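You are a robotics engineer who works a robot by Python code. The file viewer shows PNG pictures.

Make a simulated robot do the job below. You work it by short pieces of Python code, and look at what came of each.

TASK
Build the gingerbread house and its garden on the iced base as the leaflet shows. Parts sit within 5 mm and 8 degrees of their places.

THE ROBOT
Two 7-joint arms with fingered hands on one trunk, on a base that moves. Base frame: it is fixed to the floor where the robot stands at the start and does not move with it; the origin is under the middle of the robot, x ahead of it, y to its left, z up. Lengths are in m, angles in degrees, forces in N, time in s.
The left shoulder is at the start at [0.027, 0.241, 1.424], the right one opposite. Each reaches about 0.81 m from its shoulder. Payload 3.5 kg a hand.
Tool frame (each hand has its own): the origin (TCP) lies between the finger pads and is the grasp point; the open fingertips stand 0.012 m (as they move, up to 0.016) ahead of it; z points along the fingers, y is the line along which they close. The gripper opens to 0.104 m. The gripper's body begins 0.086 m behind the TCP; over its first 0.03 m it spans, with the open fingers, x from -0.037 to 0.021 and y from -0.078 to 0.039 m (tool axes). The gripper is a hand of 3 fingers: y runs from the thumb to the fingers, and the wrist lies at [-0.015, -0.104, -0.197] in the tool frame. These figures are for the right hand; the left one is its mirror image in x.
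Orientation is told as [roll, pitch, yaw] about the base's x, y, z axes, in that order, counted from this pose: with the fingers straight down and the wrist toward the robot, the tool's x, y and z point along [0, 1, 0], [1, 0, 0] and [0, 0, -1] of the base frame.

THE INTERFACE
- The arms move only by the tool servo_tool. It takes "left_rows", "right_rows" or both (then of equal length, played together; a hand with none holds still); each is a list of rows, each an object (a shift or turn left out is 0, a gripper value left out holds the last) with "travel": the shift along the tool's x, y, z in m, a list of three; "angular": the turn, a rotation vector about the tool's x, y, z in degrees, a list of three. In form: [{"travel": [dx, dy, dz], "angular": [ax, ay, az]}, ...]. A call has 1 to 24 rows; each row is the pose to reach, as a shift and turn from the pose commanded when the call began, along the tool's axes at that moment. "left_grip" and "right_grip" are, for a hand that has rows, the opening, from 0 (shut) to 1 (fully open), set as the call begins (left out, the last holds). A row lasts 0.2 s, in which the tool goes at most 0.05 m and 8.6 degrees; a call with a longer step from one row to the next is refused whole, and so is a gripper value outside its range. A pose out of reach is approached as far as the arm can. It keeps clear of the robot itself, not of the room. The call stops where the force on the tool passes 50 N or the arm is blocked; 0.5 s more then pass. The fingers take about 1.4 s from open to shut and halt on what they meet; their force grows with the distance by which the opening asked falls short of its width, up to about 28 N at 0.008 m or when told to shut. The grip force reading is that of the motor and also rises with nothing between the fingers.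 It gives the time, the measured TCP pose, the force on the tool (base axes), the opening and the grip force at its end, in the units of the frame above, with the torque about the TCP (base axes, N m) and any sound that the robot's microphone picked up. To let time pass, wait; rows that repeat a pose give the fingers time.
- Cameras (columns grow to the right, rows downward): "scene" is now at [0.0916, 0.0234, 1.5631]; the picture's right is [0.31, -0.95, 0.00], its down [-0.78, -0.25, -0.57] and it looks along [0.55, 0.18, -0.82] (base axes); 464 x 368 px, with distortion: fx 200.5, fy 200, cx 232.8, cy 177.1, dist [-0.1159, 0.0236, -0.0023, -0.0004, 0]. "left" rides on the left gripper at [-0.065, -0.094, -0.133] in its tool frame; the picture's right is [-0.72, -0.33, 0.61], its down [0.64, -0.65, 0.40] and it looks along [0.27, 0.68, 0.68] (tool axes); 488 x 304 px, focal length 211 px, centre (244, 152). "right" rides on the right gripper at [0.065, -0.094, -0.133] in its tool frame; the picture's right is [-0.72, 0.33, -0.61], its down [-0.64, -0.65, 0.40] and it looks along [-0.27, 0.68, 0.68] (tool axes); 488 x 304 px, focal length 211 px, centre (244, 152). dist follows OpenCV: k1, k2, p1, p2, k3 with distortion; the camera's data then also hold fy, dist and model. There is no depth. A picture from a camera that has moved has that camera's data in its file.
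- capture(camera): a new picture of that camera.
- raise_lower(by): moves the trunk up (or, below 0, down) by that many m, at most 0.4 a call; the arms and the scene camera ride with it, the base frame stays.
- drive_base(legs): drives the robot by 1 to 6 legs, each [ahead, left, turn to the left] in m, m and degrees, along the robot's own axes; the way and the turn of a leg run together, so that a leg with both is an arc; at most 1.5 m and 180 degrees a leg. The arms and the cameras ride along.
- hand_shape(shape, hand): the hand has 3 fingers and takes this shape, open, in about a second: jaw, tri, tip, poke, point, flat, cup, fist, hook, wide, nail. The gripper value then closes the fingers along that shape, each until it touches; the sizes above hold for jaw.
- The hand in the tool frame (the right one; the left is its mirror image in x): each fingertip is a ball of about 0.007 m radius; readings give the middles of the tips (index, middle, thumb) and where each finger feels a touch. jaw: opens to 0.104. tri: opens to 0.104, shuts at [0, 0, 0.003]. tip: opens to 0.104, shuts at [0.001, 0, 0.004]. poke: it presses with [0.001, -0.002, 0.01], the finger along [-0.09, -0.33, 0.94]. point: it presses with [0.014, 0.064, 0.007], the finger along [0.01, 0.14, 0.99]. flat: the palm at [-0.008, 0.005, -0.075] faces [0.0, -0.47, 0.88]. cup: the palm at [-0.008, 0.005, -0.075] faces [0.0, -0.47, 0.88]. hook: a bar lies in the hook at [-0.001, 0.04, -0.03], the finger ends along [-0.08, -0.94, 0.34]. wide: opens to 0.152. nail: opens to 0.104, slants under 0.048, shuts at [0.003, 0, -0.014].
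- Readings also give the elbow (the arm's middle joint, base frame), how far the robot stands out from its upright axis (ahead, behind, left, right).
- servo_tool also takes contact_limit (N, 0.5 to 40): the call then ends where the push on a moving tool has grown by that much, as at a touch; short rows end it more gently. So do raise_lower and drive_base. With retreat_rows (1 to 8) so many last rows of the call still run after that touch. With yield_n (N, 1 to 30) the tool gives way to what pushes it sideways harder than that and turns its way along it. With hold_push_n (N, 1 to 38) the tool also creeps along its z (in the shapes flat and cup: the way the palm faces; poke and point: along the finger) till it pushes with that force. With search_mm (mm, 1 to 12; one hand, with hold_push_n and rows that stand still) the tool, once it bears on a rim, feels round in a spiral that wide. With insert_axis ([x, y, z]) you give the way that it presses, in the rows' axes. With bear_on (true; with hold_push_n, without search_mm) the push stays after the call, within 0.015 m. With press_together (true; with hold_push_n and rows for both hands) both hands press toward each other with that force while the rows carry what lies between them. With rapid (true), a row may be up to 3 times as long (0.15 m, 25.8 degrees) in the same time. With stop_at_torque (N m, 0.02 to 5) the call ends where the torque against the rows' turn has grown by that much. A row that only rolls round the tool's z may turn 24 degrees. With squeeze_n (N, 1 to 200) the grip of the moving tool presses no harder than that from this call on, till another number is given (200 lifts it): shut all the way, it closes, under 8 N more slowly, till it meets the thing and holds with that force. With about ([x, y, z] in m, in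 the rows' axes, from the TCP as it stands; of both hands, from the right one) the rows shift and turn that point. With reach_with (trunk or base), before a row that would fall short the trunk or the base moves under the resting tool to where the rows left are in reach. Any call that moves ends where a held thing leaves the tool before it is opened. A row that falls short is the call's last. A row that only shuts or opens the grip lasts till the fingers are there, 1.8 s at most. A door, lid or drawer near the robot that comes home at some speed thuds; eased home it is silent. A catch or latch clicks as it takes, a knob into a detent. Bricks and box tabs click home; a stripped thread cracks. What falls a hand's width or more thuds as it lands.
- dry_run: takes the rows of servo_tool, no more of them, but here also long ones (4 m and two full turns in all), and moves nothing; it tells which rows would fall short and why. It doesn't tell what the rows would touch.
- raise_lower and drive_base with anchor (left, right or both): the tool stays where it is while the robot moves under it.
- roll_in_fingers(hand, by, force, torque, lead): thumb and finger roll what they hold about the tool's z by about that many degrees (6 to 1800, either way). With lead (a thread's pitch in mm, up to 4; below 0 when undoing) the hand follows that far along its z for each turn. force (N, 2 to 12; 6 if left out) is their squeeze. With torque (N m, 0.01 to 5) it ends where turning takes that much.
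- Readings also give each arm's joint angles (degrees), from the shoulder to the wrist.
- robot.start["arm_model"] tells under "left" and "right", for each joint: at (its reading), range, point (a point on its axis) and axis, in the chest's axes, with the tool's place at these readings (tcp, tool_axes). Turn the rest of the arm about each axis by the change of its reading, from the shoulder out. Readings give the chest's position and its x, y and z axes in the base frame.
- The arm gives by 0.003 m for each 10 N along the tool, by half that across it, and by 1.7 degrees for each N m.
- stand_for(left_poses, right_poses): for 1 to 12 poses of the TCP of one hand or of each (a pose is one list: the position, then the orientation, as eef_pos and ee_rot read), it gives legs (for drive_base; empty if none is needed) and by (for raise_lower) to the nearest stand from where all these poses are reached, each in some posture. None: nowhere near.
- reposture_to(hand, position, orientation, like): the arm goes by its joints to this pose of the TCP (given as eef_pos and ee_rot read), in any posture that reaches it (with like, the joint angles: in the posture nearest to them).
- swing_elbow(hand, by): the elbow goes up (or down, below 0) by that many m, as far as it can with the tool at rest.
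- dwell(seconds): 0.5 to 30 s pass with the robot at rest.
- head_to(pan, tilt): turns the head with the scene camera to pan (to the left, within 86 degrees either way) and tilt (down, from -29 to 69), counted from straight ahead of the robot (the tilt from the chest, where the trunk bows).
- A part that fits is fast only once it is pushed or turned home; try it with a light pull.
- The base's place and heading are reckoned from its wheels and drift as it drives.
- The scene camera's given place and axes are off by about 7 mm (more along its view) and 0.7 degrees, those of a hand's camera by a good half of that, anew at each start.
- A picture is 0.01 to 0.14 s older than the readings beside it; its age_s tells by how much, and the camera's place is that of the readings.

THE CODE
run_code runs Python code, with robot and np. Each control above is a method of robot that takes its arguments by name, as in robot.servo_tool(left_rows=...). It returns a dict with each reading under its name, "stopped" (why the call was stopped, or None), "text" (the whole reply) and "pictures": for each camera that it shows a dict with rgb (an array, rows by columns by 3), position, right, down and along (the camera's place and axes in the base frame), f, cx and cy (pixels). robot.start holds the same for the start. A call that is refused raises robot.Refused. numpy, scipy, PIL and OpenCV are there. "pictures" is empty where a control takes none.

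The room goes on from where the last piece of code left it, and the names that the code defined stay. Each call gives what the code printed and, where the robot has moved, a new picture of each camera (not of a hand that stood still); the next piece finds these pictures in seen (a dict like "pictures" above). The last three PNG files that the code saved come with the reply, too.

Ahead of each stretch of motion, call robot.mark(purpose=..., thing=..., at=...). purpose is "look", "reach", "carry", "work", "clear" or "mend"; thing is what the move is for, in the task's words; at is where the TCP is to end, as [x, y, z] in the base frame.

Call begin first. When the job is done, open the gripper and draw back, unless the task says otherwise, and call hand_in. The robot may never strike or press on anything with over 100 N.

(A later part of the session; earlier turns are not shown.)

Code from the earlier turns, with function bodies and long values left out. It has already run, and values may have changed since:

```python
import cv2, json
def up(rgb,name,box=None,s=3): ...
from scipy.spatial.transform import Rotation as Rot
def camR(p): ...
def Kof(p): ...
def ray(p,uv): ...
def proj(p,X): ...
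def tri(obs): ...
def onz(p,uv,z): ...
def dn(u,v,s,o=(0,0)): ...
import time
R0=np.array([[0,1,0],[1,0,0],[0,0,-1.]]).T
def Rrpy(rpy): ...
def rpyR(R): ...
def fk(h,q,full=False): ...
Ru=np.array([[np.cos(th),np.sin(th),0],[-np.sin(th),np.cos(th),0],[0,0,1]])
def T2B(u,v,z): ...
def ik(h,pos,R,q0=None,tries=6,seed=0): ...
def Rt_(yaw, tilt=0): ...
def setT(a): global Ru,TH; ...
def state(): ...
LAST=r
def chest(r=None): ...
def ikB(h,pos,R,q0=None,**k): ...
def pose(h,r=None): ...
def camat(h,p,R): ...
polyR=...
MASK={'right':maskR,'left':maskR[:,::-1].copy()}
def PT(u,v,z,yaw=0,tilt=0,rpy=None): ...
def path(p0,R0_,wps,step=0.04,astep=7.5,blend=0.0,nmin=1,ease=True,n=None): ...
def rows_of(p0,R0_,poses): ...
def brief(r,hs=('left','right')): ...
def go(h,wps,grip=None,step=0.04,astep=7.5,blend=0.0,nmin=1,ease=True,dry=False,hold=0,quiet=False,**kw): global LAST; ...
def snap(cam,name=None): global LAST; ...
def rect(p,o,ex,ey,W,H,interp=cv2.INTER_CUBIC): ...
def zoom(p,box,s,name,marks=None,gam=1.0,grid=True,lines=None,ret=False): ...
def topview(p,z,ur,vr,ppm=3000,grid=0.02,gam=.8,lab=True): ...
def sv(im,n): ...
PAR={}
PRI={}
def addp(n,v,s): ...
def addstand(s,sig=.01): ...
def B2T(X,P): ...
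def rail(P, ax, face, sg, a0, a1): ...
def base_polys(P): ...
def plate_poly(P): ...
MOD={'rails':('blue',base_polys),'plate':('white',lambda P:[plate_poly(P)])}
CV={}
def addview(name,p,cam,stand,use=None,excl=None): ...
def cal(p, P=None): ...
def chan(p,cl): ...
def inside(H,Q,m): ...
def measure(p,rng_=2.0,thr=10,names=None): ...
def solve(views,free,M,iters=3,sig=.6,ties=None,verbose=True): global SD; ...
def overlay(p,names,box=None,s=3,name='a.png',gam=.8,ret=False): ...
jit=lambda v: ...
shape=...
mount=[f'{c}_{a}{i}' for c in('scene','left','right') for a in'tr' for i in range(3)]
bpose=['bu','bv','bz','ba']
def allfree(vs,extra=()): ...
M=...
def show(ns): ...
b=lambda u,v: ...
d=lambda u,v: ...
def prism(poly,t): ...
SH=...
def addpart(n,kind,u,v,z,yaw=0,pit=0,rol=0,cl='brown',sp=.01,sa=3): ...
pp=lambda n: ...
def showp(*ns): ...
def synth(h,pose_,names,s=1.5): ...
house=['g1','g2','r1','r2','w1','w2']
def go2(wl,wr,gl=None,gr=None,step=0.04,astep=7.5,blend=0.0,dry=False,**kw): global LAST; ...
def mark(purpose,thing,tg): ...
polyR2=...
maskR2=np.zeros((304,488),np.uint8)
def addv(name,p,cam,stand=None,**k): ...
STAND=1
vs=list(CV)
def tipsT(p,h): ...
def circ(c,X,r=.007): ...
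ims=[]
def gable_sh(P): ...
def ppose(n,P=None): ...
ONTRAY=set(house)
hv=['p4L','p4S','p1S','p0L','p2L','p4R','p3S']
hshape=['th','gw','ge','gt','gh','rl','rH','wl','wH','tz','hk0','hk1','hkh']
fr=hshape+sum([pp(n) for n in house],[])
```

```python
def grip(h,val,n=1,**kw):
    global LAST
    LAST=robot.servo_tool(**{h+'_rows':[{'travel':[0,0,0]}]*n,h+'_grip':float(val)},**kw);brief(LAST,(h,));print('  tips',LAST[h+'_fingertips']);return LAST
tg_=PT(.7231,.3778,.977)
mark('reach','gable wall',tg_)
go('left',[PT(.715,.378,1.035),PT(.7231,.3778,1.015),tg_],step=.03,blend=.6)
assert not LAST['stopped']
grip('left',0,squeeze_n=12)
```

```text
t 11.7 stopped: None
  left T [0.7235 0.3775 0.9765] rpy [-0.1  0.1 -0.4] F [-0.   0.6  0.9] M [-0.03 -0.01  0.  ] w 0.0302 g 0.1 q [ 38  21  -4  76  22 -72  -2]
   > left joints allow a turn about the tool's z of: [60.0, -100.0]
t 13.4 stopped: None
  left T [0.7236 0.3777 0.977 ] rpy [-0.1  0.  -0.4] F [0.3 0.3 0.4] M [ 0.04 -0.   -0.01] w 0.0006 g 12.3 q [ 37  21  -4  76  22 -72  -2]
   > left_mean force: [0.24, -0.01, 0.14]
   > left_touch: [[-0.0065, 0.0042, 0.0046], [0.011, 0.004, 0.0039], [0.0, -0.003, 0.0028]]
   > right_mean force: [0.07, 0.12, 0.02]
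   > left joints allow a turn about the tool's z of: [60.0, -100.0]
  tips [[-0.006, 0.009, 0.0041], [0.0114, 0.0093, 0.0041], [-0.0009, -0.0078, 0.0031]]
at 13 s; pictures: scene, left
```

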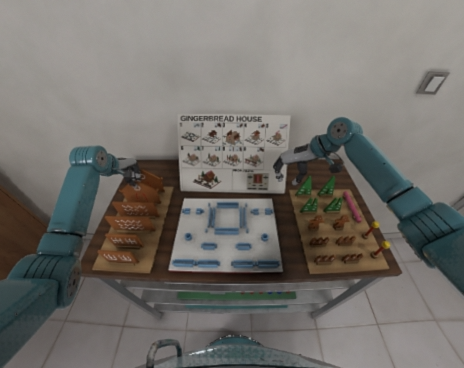

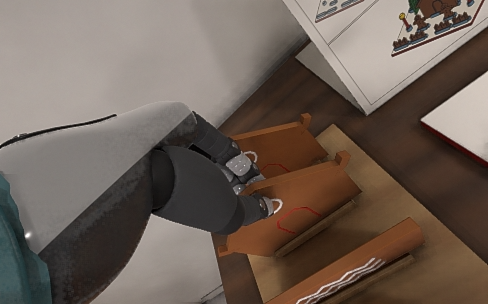

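```python
polyR3=np.array([(236,165),(262,130),(300,109),(330,104),(488,150),(488,304),(395,304),(345,225),(270,240),(213,218),(212,195),(232,188)],np.int32)
def addv(name,p,cam,stand=None,**k):
    q=addview(name,p,cam,STAND if stand is None else stand,**k);q['read']={a:b for a,b in LAST.items() if a!='pictures'}
    if cam!='scene':
        q['nomask']=True;w=LAST[cam+'_width'];pl=polyR3 if w<.015 else polyR2 if w<.06 else polyR
        pl=pl if cam=='right' else np.c_[487-pl[:,0],pl[:,1]]
        q['excl']=q['excl']+[pl.tolist()]
    return q
addv('p5L',seen['left'],'left',use=['rails','plate']+house)
def poseT(h,r=None):
    p,R=pose(h,r);return Ru@p,Ru@R
HELD={}
def take(h,n):
    p,R=poseT(h);q,Q=ppose(n);HELD[h]=(n,R.T@(q-p),R.T@Q);print('in hand',HELD[h][1])
def tcp_for(h,q,Q):
    n,t,A=HELD[h];R=Q@A.T;return Ru.T@(q-R@t),Ru.T@R
def setpart(n,q,Q,sp=.004,sa=3):
    ONTRAY.discard(n);e=Rot.from_matrix(Q).as_euler('ZYX')
    for k,x in zip(pp(n),list(q)+list(e)): addp(k,x,sp if k[-2]=='.' else np.radians(sa))
def follow(h,n2=None):
    n,t,A=HELD[h];p,R=poseT(h);setpart(n2 or n,p+R@t,R@A)
def slot(x,y,dz=0,yaw=0,pit=0):
    return B2T(np.array([x,y,dz]),PAR),Rot.from_euler('ZY',[PAR['ba']+np.radians(yaw),np.radians(pit)]).as_matrix()
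KIND=dict(g1='gable',g2='gable',r1='roof',r2='roof',w1='wall',w2='wall')
def clone(n,n2):
    KIND[n2]=KIND[n];addpart(n2,KIND[n],0,0,0,cl=MOD[n][0]);setpart(n2,*ppose(n))
take('left','g2')
p,R=pose('left')
hov=tcp_for('left',*slot(PAR['xh']+PAR['dg'],0,.020))
mark('carry','gable wall',tcp_for('left',*slot(PAR['xh']+PAR['dg'],0,0)))
go('left',(p+[0,0,.02],R),step=.01,ease=False)
assert not LAST['stopped']
go('left',[(p+[0,0,.035]+Ru.T@[0,-.02,0],R),(hov[0]+[0,0,.015]+Ru.T@[0,.03,0],hov[1]),hov],step=.035,blend=.5)
```

```text
in hand [ 0.0003 -0.0004  0.1048]
t 14.2 stopped: None
  left T [0.7241 0.3772 0.9969] rpy [ 0.   0.  -0.2] F [ 0.4  0.4 -0.7] M [0.02 0.   0.01] w 0.0006 g 12.3 q [ 39  21  -4  78  22 -76  -1]
   > left_touch: [[-0.0056, 0.0045, 0.0037], [0.0111, 0.0039, 0.0048], [0.0003, -0.0031, 0.0033]]
   > left joints allow a turn about the tool's z of: [60.0, -100.0]
t 16.7 stopped: None
  left T [0.7111 0.0549 0.9988] rpy [-0.2  0.5 -0.9] F [-0.3  0.9 -1.4] M [ 0.04 -0.02  0.03] w 0.0005 g 12.0 q [ 50  -1 -42  72   7 -80  40]
   > left_touch: [[-0.0064, 0.0036, 0.0048], [0.0108, 0.0046, 0.0034], [0.0002, -0.0033, 0.0035]]
   > left joints allow a turn about the tool's z of: [80.0, -60.0]
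at 17 s; pictures: scene, left
```

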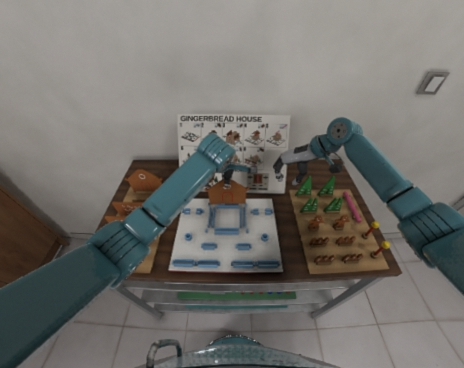

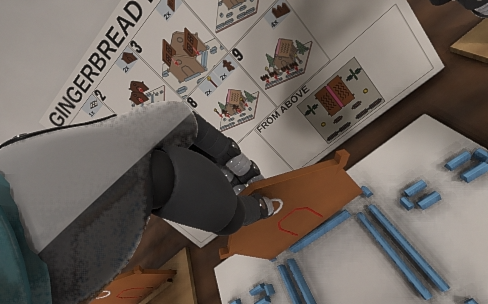

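```python
def snapall(tag,use,cams=('scene','left','right')):
    out=[]
    for c in cams:
        p=robot.capture(camera=c)['pictures'][c];addv(tag+c[0].upper(),p,c,use=list(use));out.append(tag+c[0].upper())
    return out
clone('g2','g2h');follow('left','g2h');showp('g2h')
v6=snapall('p6',['rails','plate','g2h'])
def fitpart(views,parts,extra=(),rgs=(3,2,1.5),free_jit=True,thr=10,verbose=True):
    fr=sum([pp(n) for n in parts],[])+list(extra)+(sum([jit(v) for v in views],[]) if free_jit else [])
    for rg in rgs:
        MM={v:measure(CV[v],rg,thr) for v in views};solve(views,fr,MM,iters=2,verbose=False)
    M.update(MM)
    if verbose: print({v:{n:len(m) for n,m in MM[v].items()} for v in views});showp(*parts)
fitpart(v6,['g2h'])
for v in v6: show(jit(v))
print(slot(PAR['xh']+PAR['dg'],0)[0])
overlay(CV['p6L'],['rails','g2h'],(190,110,488,304),5,'a.png');overlay(CV['p6R'],['rails','g2h'],(90,0,320,200),6,'b.png');overlay(CV['p6S'],['rails','g2h'],(190,160,270,245),10,'c.png')
```

```text
g2h u 709.7(0.0) v 54.9(0.0) z 894.0(0.0) yaw -0.3(0.0) pit 0.3(0.0) rol -0.1(0.0)
{'p6S': {'rails': 139, 'plate': 107, 'g2h': 30}, 'p6L': {'rails': 398, 'plate': 197, 'g2h': 118}, 'p6R': {'rails': 457, 'plate': 173, 'g2h': 72}}
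g2h u 708.0(0.2) v 54.3(0.4) z 893.3(0.6) yaw 1.6(0.2) pit 3.2(0.2) rol -0.9(0.4)
p6S_jt0 -0.00(0.52), p6S_jt1 -0.04(0.52), p6S_jt2 -0.08(0.53), p6S_jr0 -0.01(0.05), p6S_jr1 0.00(0.05), p6S_jr2 -0.00(0.07)
p6L_jt0 0.02(0.26), p6L_jt1 -0.21(0.27), p6L_jt2 -0.07(0.20), p6L_jr0 0.02(0.05), p6L_jr1 0.05(0.06), p6L_jr2 0.00(0.05)
p6R_jt0 -0.31(0.32), p6R_jt1 -0.42(0.30), p6R_jt2 -0.00(0.27), p6R_jr0 0.00(0.05), p6R_jr1 0.07(0.05), p6R_jr2 -0.02(0.05)
[0.7112 0.0562 0.8733]
at 17 s; pictures: a.png, b.png, c.png
```

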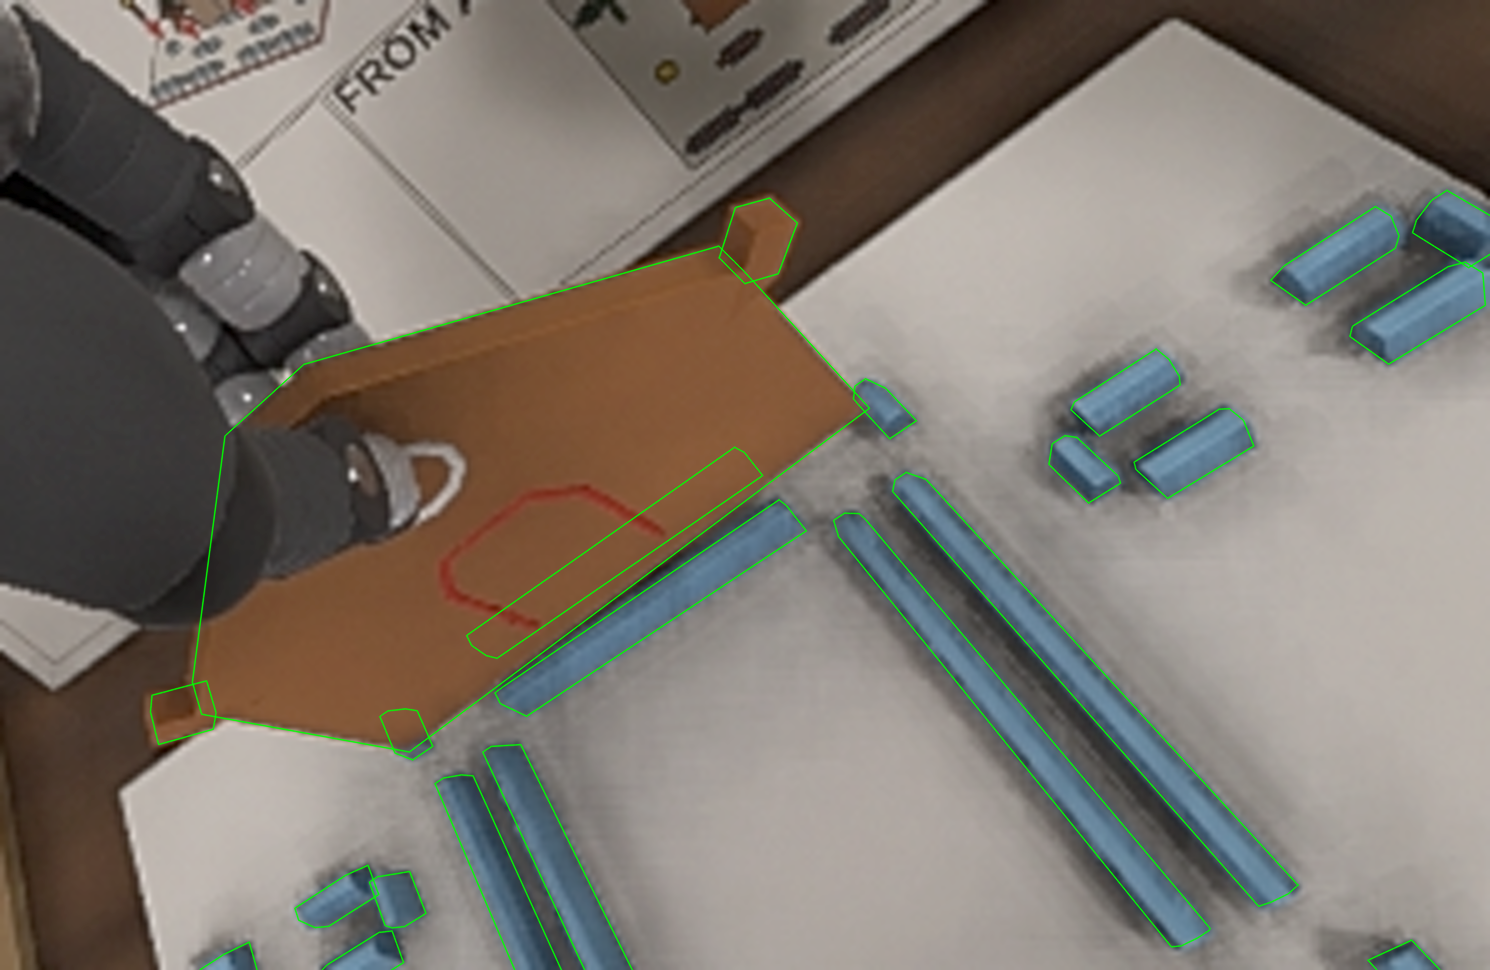

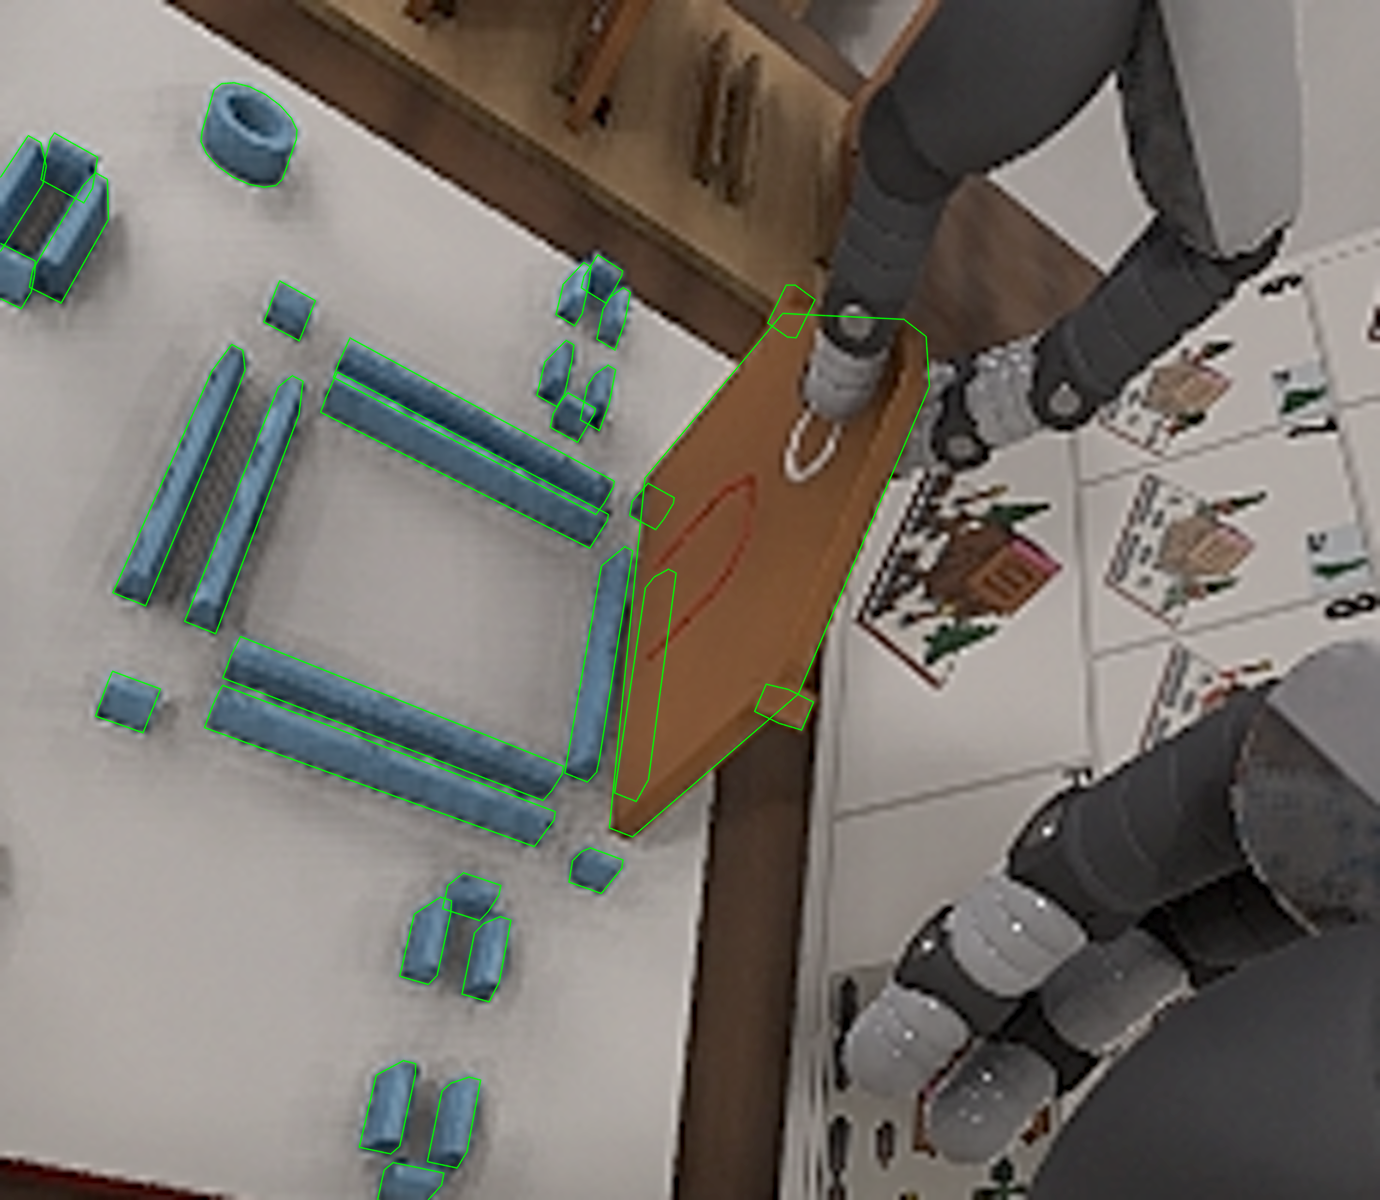

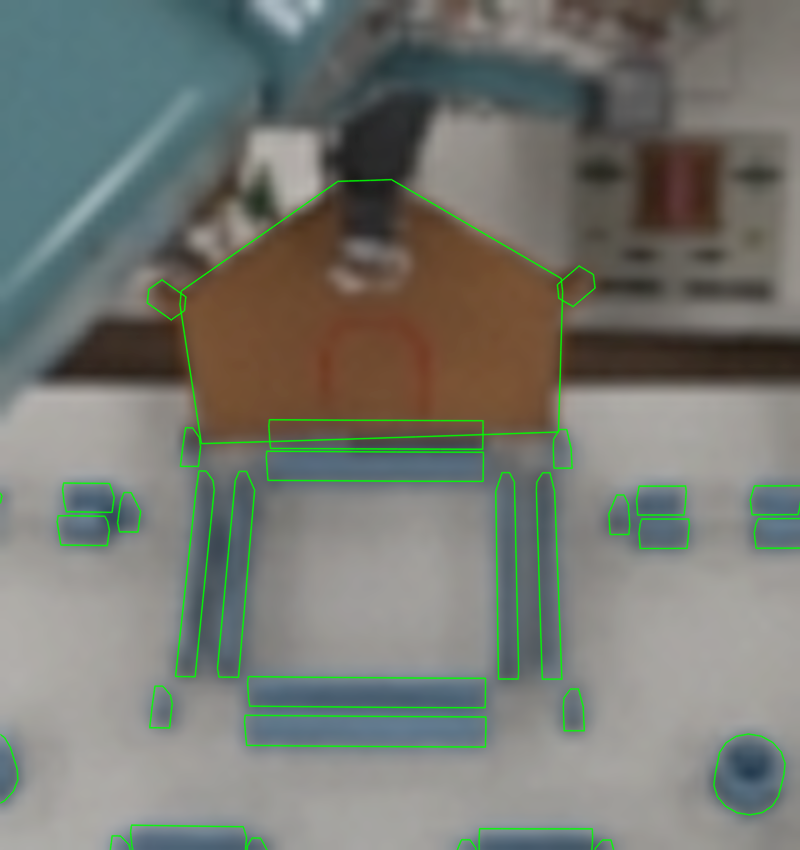

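```python
clone('g2','g2g');CV['p5L']['use']=['rails','plate','g1','g2g','r1','r2']
fitpart(['p5L'],['g2g'])
def bigsolve(extra=(),views=None,remeasure=(),iters=2,rg=1.5):
    views=views or list(CV)
    for v in views:
        if v in remeasure or v not in M: M[v]=measure(CV[v],rg)
    solve(views,allfree(views,extra),M,iters=iters)
t=time.time()
parts=house+['g2g','g2h']
bigsolve(hshape+sum([pp(n) for n in parts],[])+shape,remeasure=list(CV))
bigsolve(hshape+sum([pp(n) for n in parts],[])+shape,remeasure=hv+v6+['p5L'])
show(mount);show(bpose);show(hshape);showp(*parts);print(time.time()-t)
take('left','g2h');print(rpyR(poseT('left')[1]))
print(np.degrees(Rot.from_matrix(HELD['left'][2]@R0).as_rotvec()))
overlay(CV['p6L'],['g2h'],(210,140,380,280),8,'a.png');overlay(CV['p6R'],['g2h'],(170,30,270,150),10,'b.png');overlay(CV['p5L'],['g2g','g1'],(200,100,380,280),7,'c.png')
```

```text
{'p5L': {'g1': 42, 'r1': 77, 'g2g': 39}}
g2g u 723.5(1.5) v 378.2(1.1) z 872.8(1.2) yaw 1.2(0.7) pit 0.2(1.1) rol 0.3(1.2)
{'p0S': (41, 0.12), 'p0R': (518, 0.12), 'p0L': (344, 0.14), 'p1S': (142, 0.1), 'p1R': (405, 0.11), 'p1L': (266, 0.14), 'p2S': (228, 0.12), 'p2R': (925, 0.14), 'p2L': (1006, 0.13), 'p3S': (246, 0.12), 'p3R': (201, 0.09), 'p4S': (345, 0.14), 'p4R': (747, 0.17), 'p4L': (472, 0.09), 'p5L': (158, 0.12), 'p6S': (276, 0.13), 'p6L': (713, 0.11), 'p6R': (702, 0.15)}
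{'p0S': (41, 0.12), 'p0R': (518, 0.12), 'p0L': (343, 0.14), 'p1S': (143, 0.11), 'p1R': (405, 0.12), 'p1L': (266, 0.14), 'p2S': (228, 0.12), 'p2R': (925, 0.13), 'p2L': (1007, 0.13), 'p3S': (247, 0.13), 'p3R': (201, 0.09), 'p4S': (346, 0.14), 'p4R': (766, 0.16), 'p4L': (473, 0.09), 'p5L': (152, 0.11), 'p6S': (275, 0.13), 'p6L': (711, 0.11), 'p6R': (715, 0.15)}
scene_t0 -0.30(2.17), scene_t1 -0.17(2.08), scene_t2 8.30(1.37), scene_r0 -0.35(0.15), scene_r1 0.31(0.16), scene_r2 -0.27(0.11), left_t0 -5.44(1.08), left_t1 -3.55(0.80), left_t2 6.31(1.16), left_r0 0.11(0.09), left_r1 0.51(0.08), left_r2 0.21(0.08), right_t0 3.94(0.93), right_t1 -2.92(0.85), right_t2 0.83(1.16), right_r0 -0.09(0.08), right_r1 0.06(0.08), right_r2 0.20(0.08)
bu 605.72(0.55), bv 57.25(0.54), bz 873.60(1.45), ba -0.33(0.10)
th 7.01(0.35), gw 64.85(0.33), ge 74.24(1.08), gt 8.71(1.35), gh 120.84(1.53), rl 75.14(0.49), rH 76.15(1.39), wl 50.19(1.12), wH 68.45(2.17), tz 871.11(1.64), hk0 0.25(0.65), hk1 7.92(0.52), hkh 8.17(0.47)
g1 u 783.0(1.3) v 378.3(0.8) z -0.0(0.2) yaw -0.0(0.5) pit 0.1(0.7) rol 0.0(0.1)
g2 u 723.6(1.4) v 378.5(0.9) z -0.0(0.2) yaw 0.1(0.6) pit -0.5(0.9) rol -0.0(0.1)
r1 u 664.0(0.9) v 378.8(0.9) z 0.0(0.2) yaw -0.1(0.2) pit -0.2(0.4) rol -0.0(0.1)
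r2 u 604.1(0.9) v 378.8(0.8) z 0.0(0.2) yaw -0.1(0.2) pit -0.5(0.5) rol 0.0(0.1)
w1 u 544.6(0.9) v 378.3(1.3) z 0.0(0.2) yaw 0.0(0.3) pit -1.1(0.4) rol -0.0(0.1)
w2 u 488.2(2.0) v 378.5(2.2) z -0.0(0.2) yaw -0.1(1.1) pit -0.2(1.3) rol -0.0(0.1)
g2g u 723.6(1.8) v 378.3(1.4) z 871.3(2.0) yaw 0.8(0.7) pit 0.5(1.1) rol -0.4(1.3)
g2h u 708.7(0.6) v 54.9(0.6) z 892.6(1.6) yaw 1.6(0.3) pit 2.6(0.4) rol -0.6(0.4)
22.151588439941406
in hand [ 0.0003 -0.0014  0.1062]
[-0.2  0.5 -0.9]
[ 2.0681 -0.4965 -2.5379]
at 17 s; pictures: a.png, b.png, c.png
```

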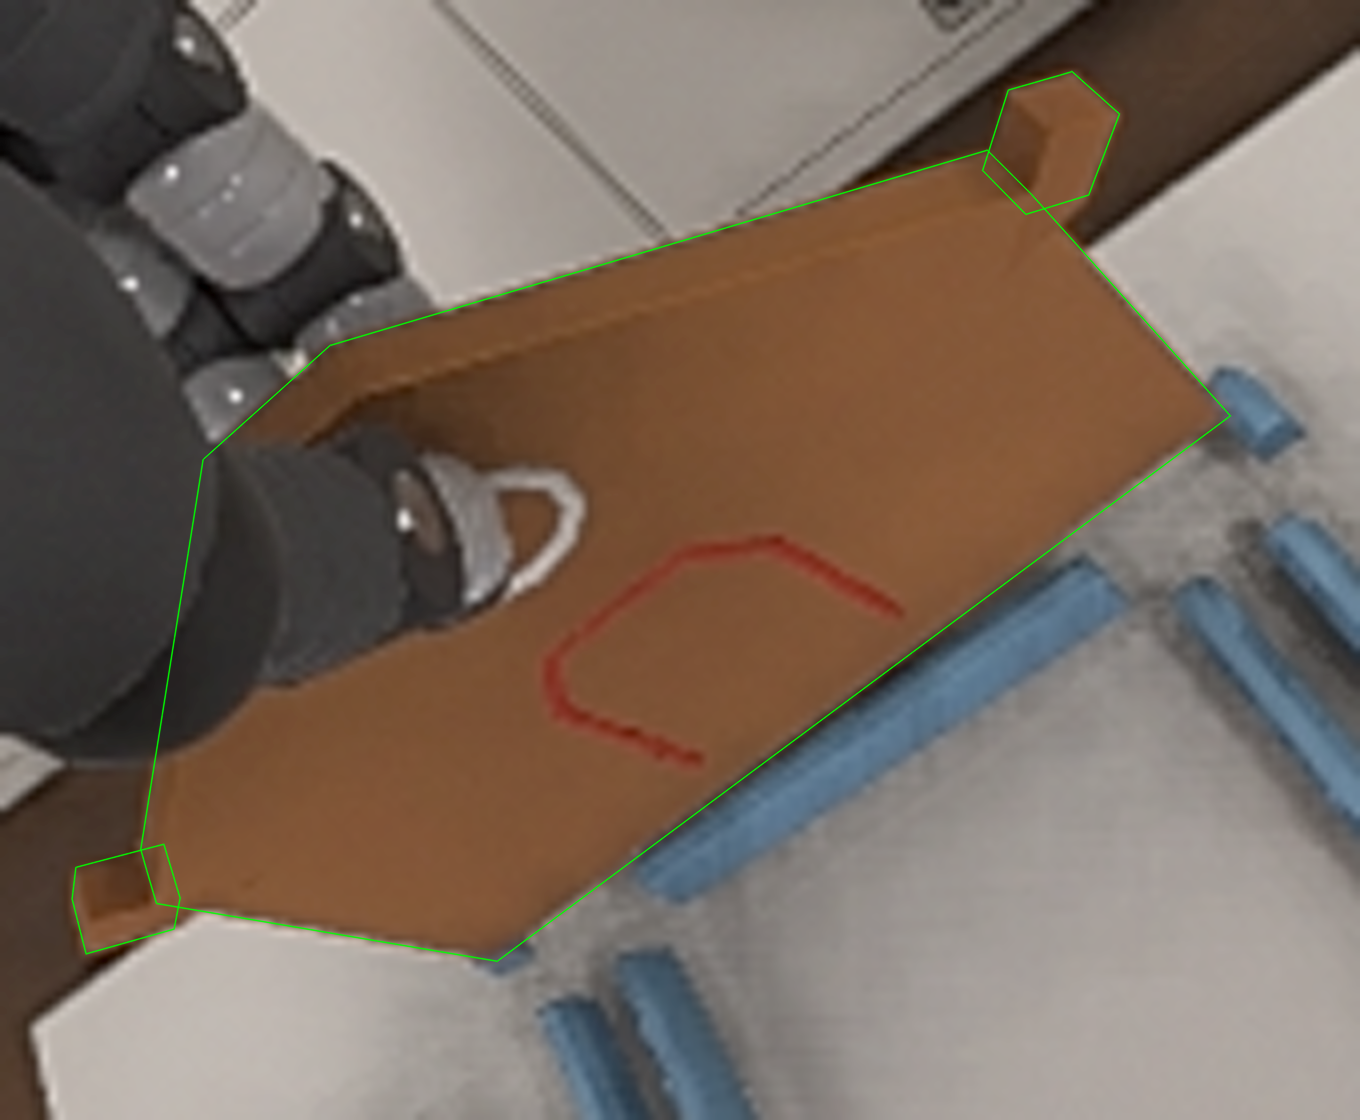

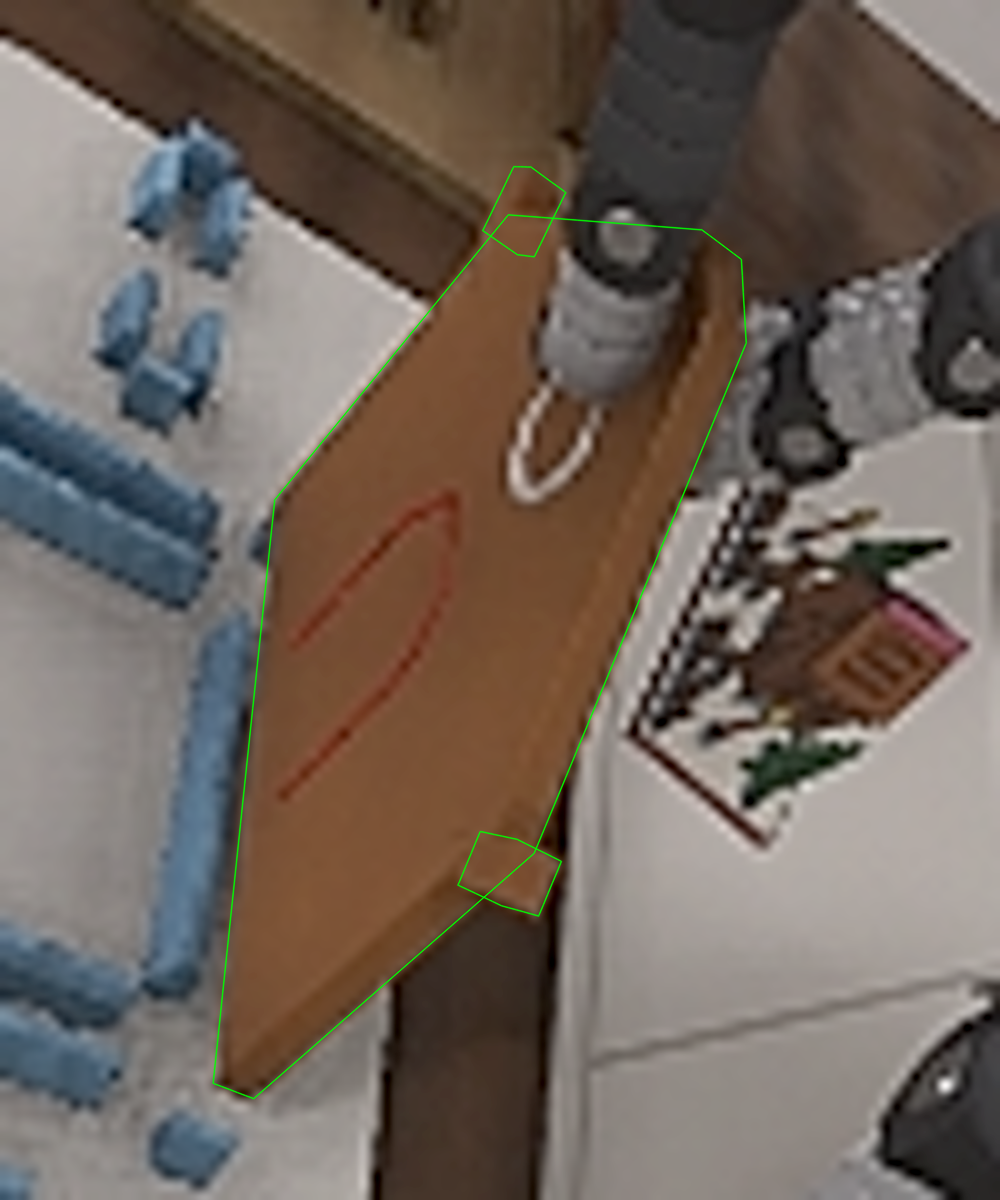

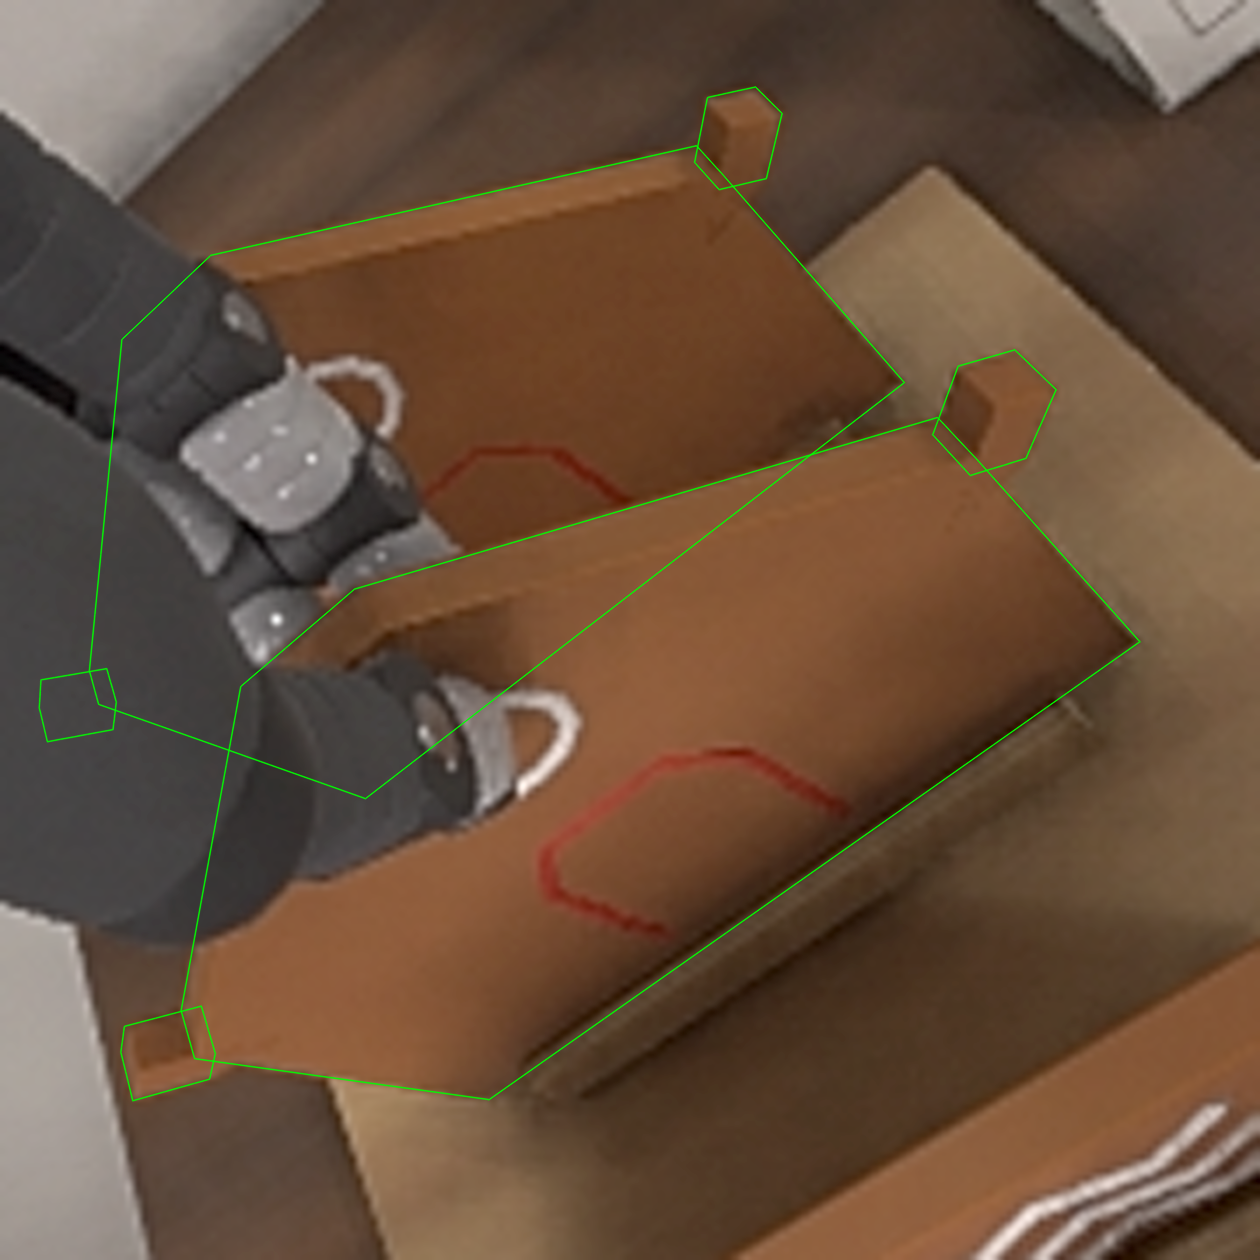

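```python
def seat(h,n,x,y,yaw=0,pre=.014,over=.002,lim=4,z0=0):
    go(h,tcp_for(h,*slot(x,y,z0+pre,yaw)),step=.01,ease=False,nmin=2,quiet=True)
    if LAST['stopped']: brief(LAST,(h,));return
    go(h,tcp_for(h,*slot(x,y,z0-over,yaw)),step=.004,ease=False,contact_limit=lim)
    follow(h,n);q,Q=ppose(n);print('part - slot (mm)',(q-slot(x,y,z0)[0])*1e3)
clone('g2h','G2')
seat('left','G2',PAR['xh']+PAR['dg'],0)
v7=snapall('p7',['rails','plate','G2']);fitpart(v7,['G2']);print(slot(PAR['xh']+PAR['dg'],0)[0])
overlay(CV['p7R'],['G2'],(130,30,270,170),8,'b.png')
```

```text
t 19.0 stopped: stopped in row 4 (left hand): the force on the tool changed by as much as was asked; the commanded pose now lies on the row's line, as far along as the tool got
  left T [0.7106 0.0547 0.98  ] rpy [ 0.7 -2.2 -2.9] F [-0.1 -0.3 -0.1] M [-0.   -0.01  0.01] w 0.0014 g 12.5 q [ 47   0 -44  74   5 -76  40]
   > left_touch: [[-0.0053, 0.0034, 0.0031], [0.011, 0.0029, 0.0038], [0.0004, -0.0034, 0.0025]]
   > left joints allow a turn about the tool's z of: [80.0, -60.0]
   > stopped in row 4 (left hand): the force on the tool changed by as much as was asked; the commanded pose now lies on the row's line, as far along as the tool got
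part - slot (mm) [ 1.9786 -0.4153  0.2568]
{'p7S': {'rails': 134, 'plate': 103, 'G2': 28}, 'p7L': {'rails': 419, 'G2': 115}, 'p7R': {'rails': 463, 'plate': 180, 'G2': 63}}
G2 u 712.9(0.3) v 57.2(0.4) z 875.0(0.6) yaw 0.3(0.2) pit -1.4(0.2) rol 0.7(0.4)
[0.7114 0.0566 0.8736]
at 19 s; pictures: scene, left, b.png
```

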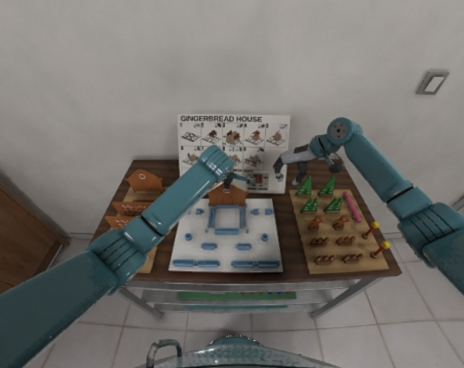

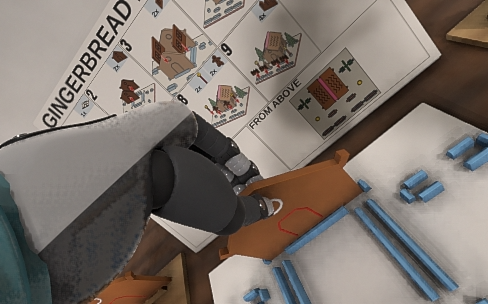

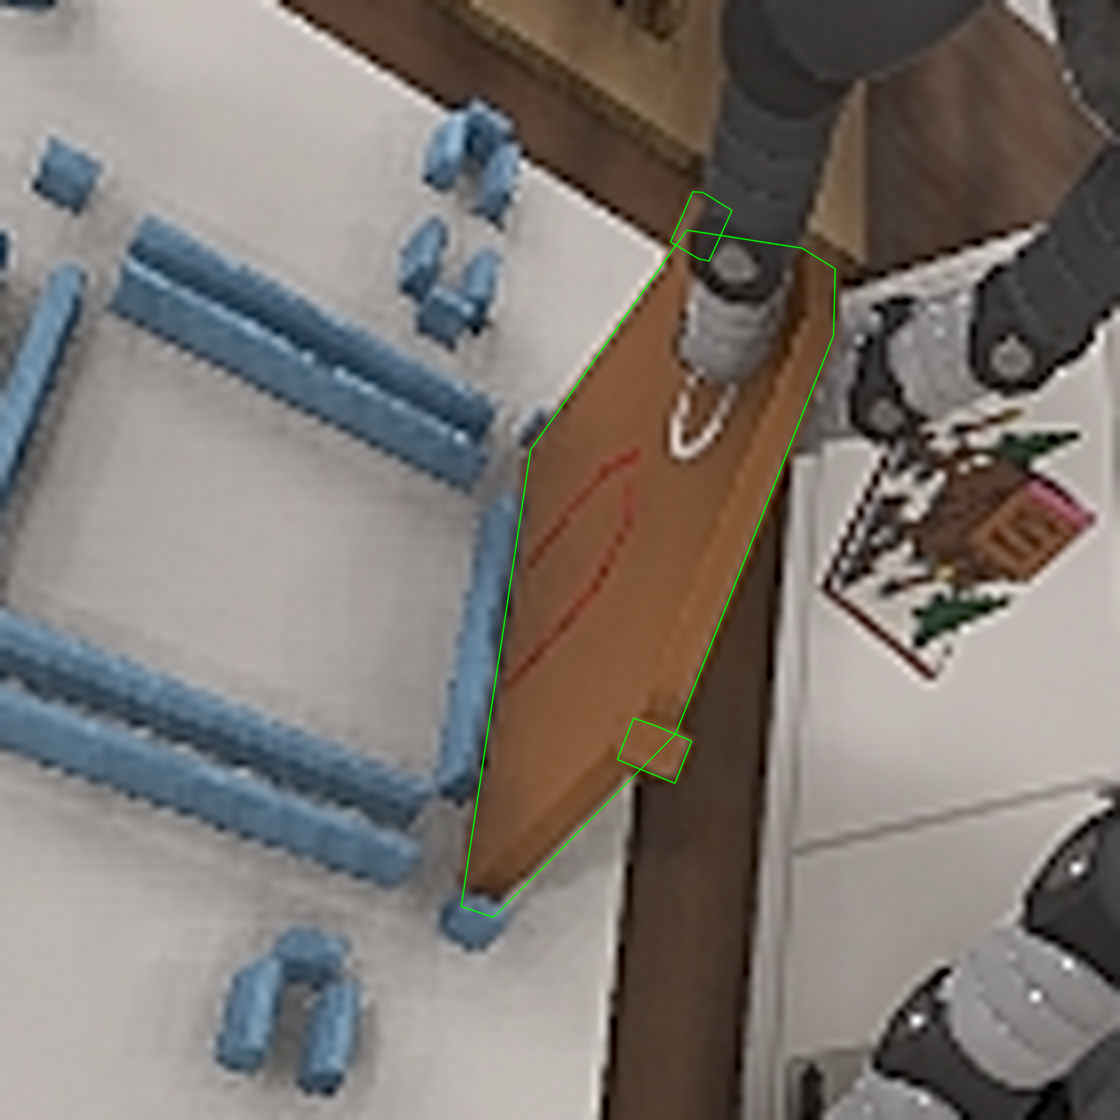

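```python
def release(h,thing,val=.3,up=.04,n=1):
    p,R=pose(h);mark('clear',thing,(p+[0,0,up],R));
    global LAST
    LAST=robot.servo_tool(**{h+'_rows':[{'travel':[0,0,0]}]*n,h+'_grip':float(val)});HELD.pop(h,None)
    return p+[0,0,up],R
upp=release('left','gable wall',.28,.045)
g=PT(.7830,.3783,.977,rpy=[0,-1,-2])
mark('reach','gable wall',g)
go('left',[upp,(g[0]+[0,0,.048]+Ru.T@[-.01,-.03,0],g[1]),(g[0]+[0,0,.035],g[1]),g],step=.035,blend=.4)
assert not LAST['stopped']
grip('left',0,squeeze_n=12)
```

```text
t 23.5 stopped: None
  left T [0.7811 0.3803 0.9739] rpy [-0.2 -0.8 -2. ] F [-1.   1.3  0.5] M [ 0.01 -0.07  0.01] w 0.0267 g 0.0 q [ 53  25 -24  51  35 -58  -1]
   > left joints allow a turn about the tool's z of: [20.0, -70.0]
t 25.2 stopped: None
  left T [0.7813 0.3799 0.9743] rpy [-0.1 -0.8 -1.9] F [0.6 1.4 0.9] M [ 0.01 -0.03  0.  ] w 0.0002 g 12.0 q [ 53  25 -24  51  35 -58  -1]
   > left_mean force: [0.04, -0.17, 0.18]
   > left_touch: [[-0.0063, 0.0045, 0.0037], [0.0101, 0.0045, 0.0043], [0.0002, -0.0029, 0.0039]]
   > right_mean force: [-0.01, 0.02, -0.15]
   > left joints allow a turn about the tool's z of: [20.0, -70.0]
  tips [[-0.0051, 0.0086, 0.004], [0.0097, 0.0083, 0.0051], [0.0001, -0.008, 0.0045]]
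at 25 s; pictures: scene, left
```

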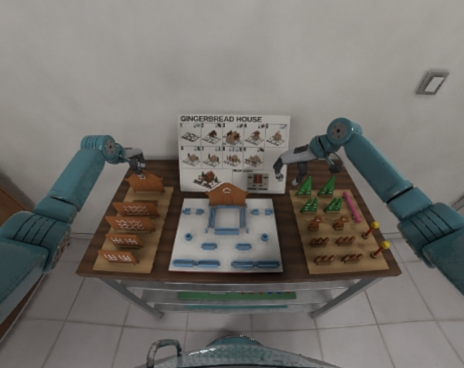

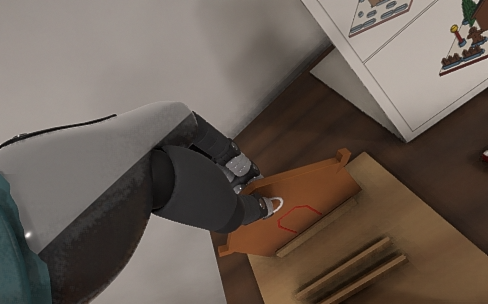

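```python
addv('p8L',seen['left'],'left',use=['g1g']);clone('g1','g1g');fitpart(['p8L'],['g1g'],free_jit=False)
take('left','g1g')
p,R=pose('left');xs=PAR['xh']-PAR['dg']
hov=tcp_for('left',*slot(xs,0,.020))
mark('carry','gable wall',tcp_for('left',*slot(xs,0,0)))
go('left',(p+[0,0,.02],R),step=.01,ease=False,quiet=True)
assert not LAST['stopped']
go('left',[(p+[0,0,.10]+Ru.T@[-.035,-.03,0],R),PT(.655,.25,1.075,rpy=[0,-1,-2]),(hov[0]+[0,0,.03]+Ru.T@[0,.05,0],hov[1]),hov],step=.035,blend=.7)
clone('g1g','g1h');follow('left','g1h');showp('g1h')
v9=snapall('p9',['rails','plate','G2','g1h']);setpart('G2',*slot(PAR['xh']+PAR['dg'],0));fitpart(v9,['g1h','G2']);print(slot(xs,0)[0])
overlay(CV['p9L'],['g1h','G2'],(200,80,420,290),6,'a.png');overlay(CV['p9R'],['g1h','G2'],(60,0,270,170),6,'b.png')
```

```text
{'p8L': {'g1g': 68}}
g1g u 783.2(1.0) v 379.4(0.7) z 871.5(0.9) yaw 0.2(0.5) pit -0.2(0.7) rol 0.2(0.8)
in hand [-0.0003  0.0005  0.1028]
t 29.3 stopped: None
  left T [0.5991 0.0599 0.9979] rpy [-0.5 -0.5 -3. ] F [ 0.8 -0.8 -0.6] M [-0.    0.03  0.01] w 0.0002 g 12.0 q [ 38  10 -51 105   6 -94  50]
   > left_touch: [[-0.0066, 0.0038, 0.0037], [0.0095, 0.004, 0.0045], [-0.0003, -0.0024, 0.0045]]
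   > left joints allow a turn about the tool's z of: [160.0, -40.0]
g1h u 600.4(0.0) v 58.6(0.0) z 895.1(0.0) yaw -0.9(0.0) pit 0.1(0.0) rol -0.1(0.0)
{'p9S': {'rails': 89, 'plate': 90, 'G2': 9, 'g1h': 31}, 'p9L': {'rails': 332, 'plate': 153, 'G2': 45, 'g1h': 78}, 'p9R': {'rails': 421, 'plate': 171, 'G2': 71, 'g1h': 80}}
g1h u 597.0(0.2) v 58.0(0.4) z 892.1(0.5) yaw -2.1(0.1) pit 1.7(0.2) rol -0.7(0.5)
G2 u 712.4(0.4) v 57.1(0.6) z 874.9(0.5) yaw 0.0(0.3) pit -0.6(0.3) rol 0.5(0.5)
[0.6012 0.0573 0.8736]
at 29 s; pictures: scene, left, a.png, b.png
```

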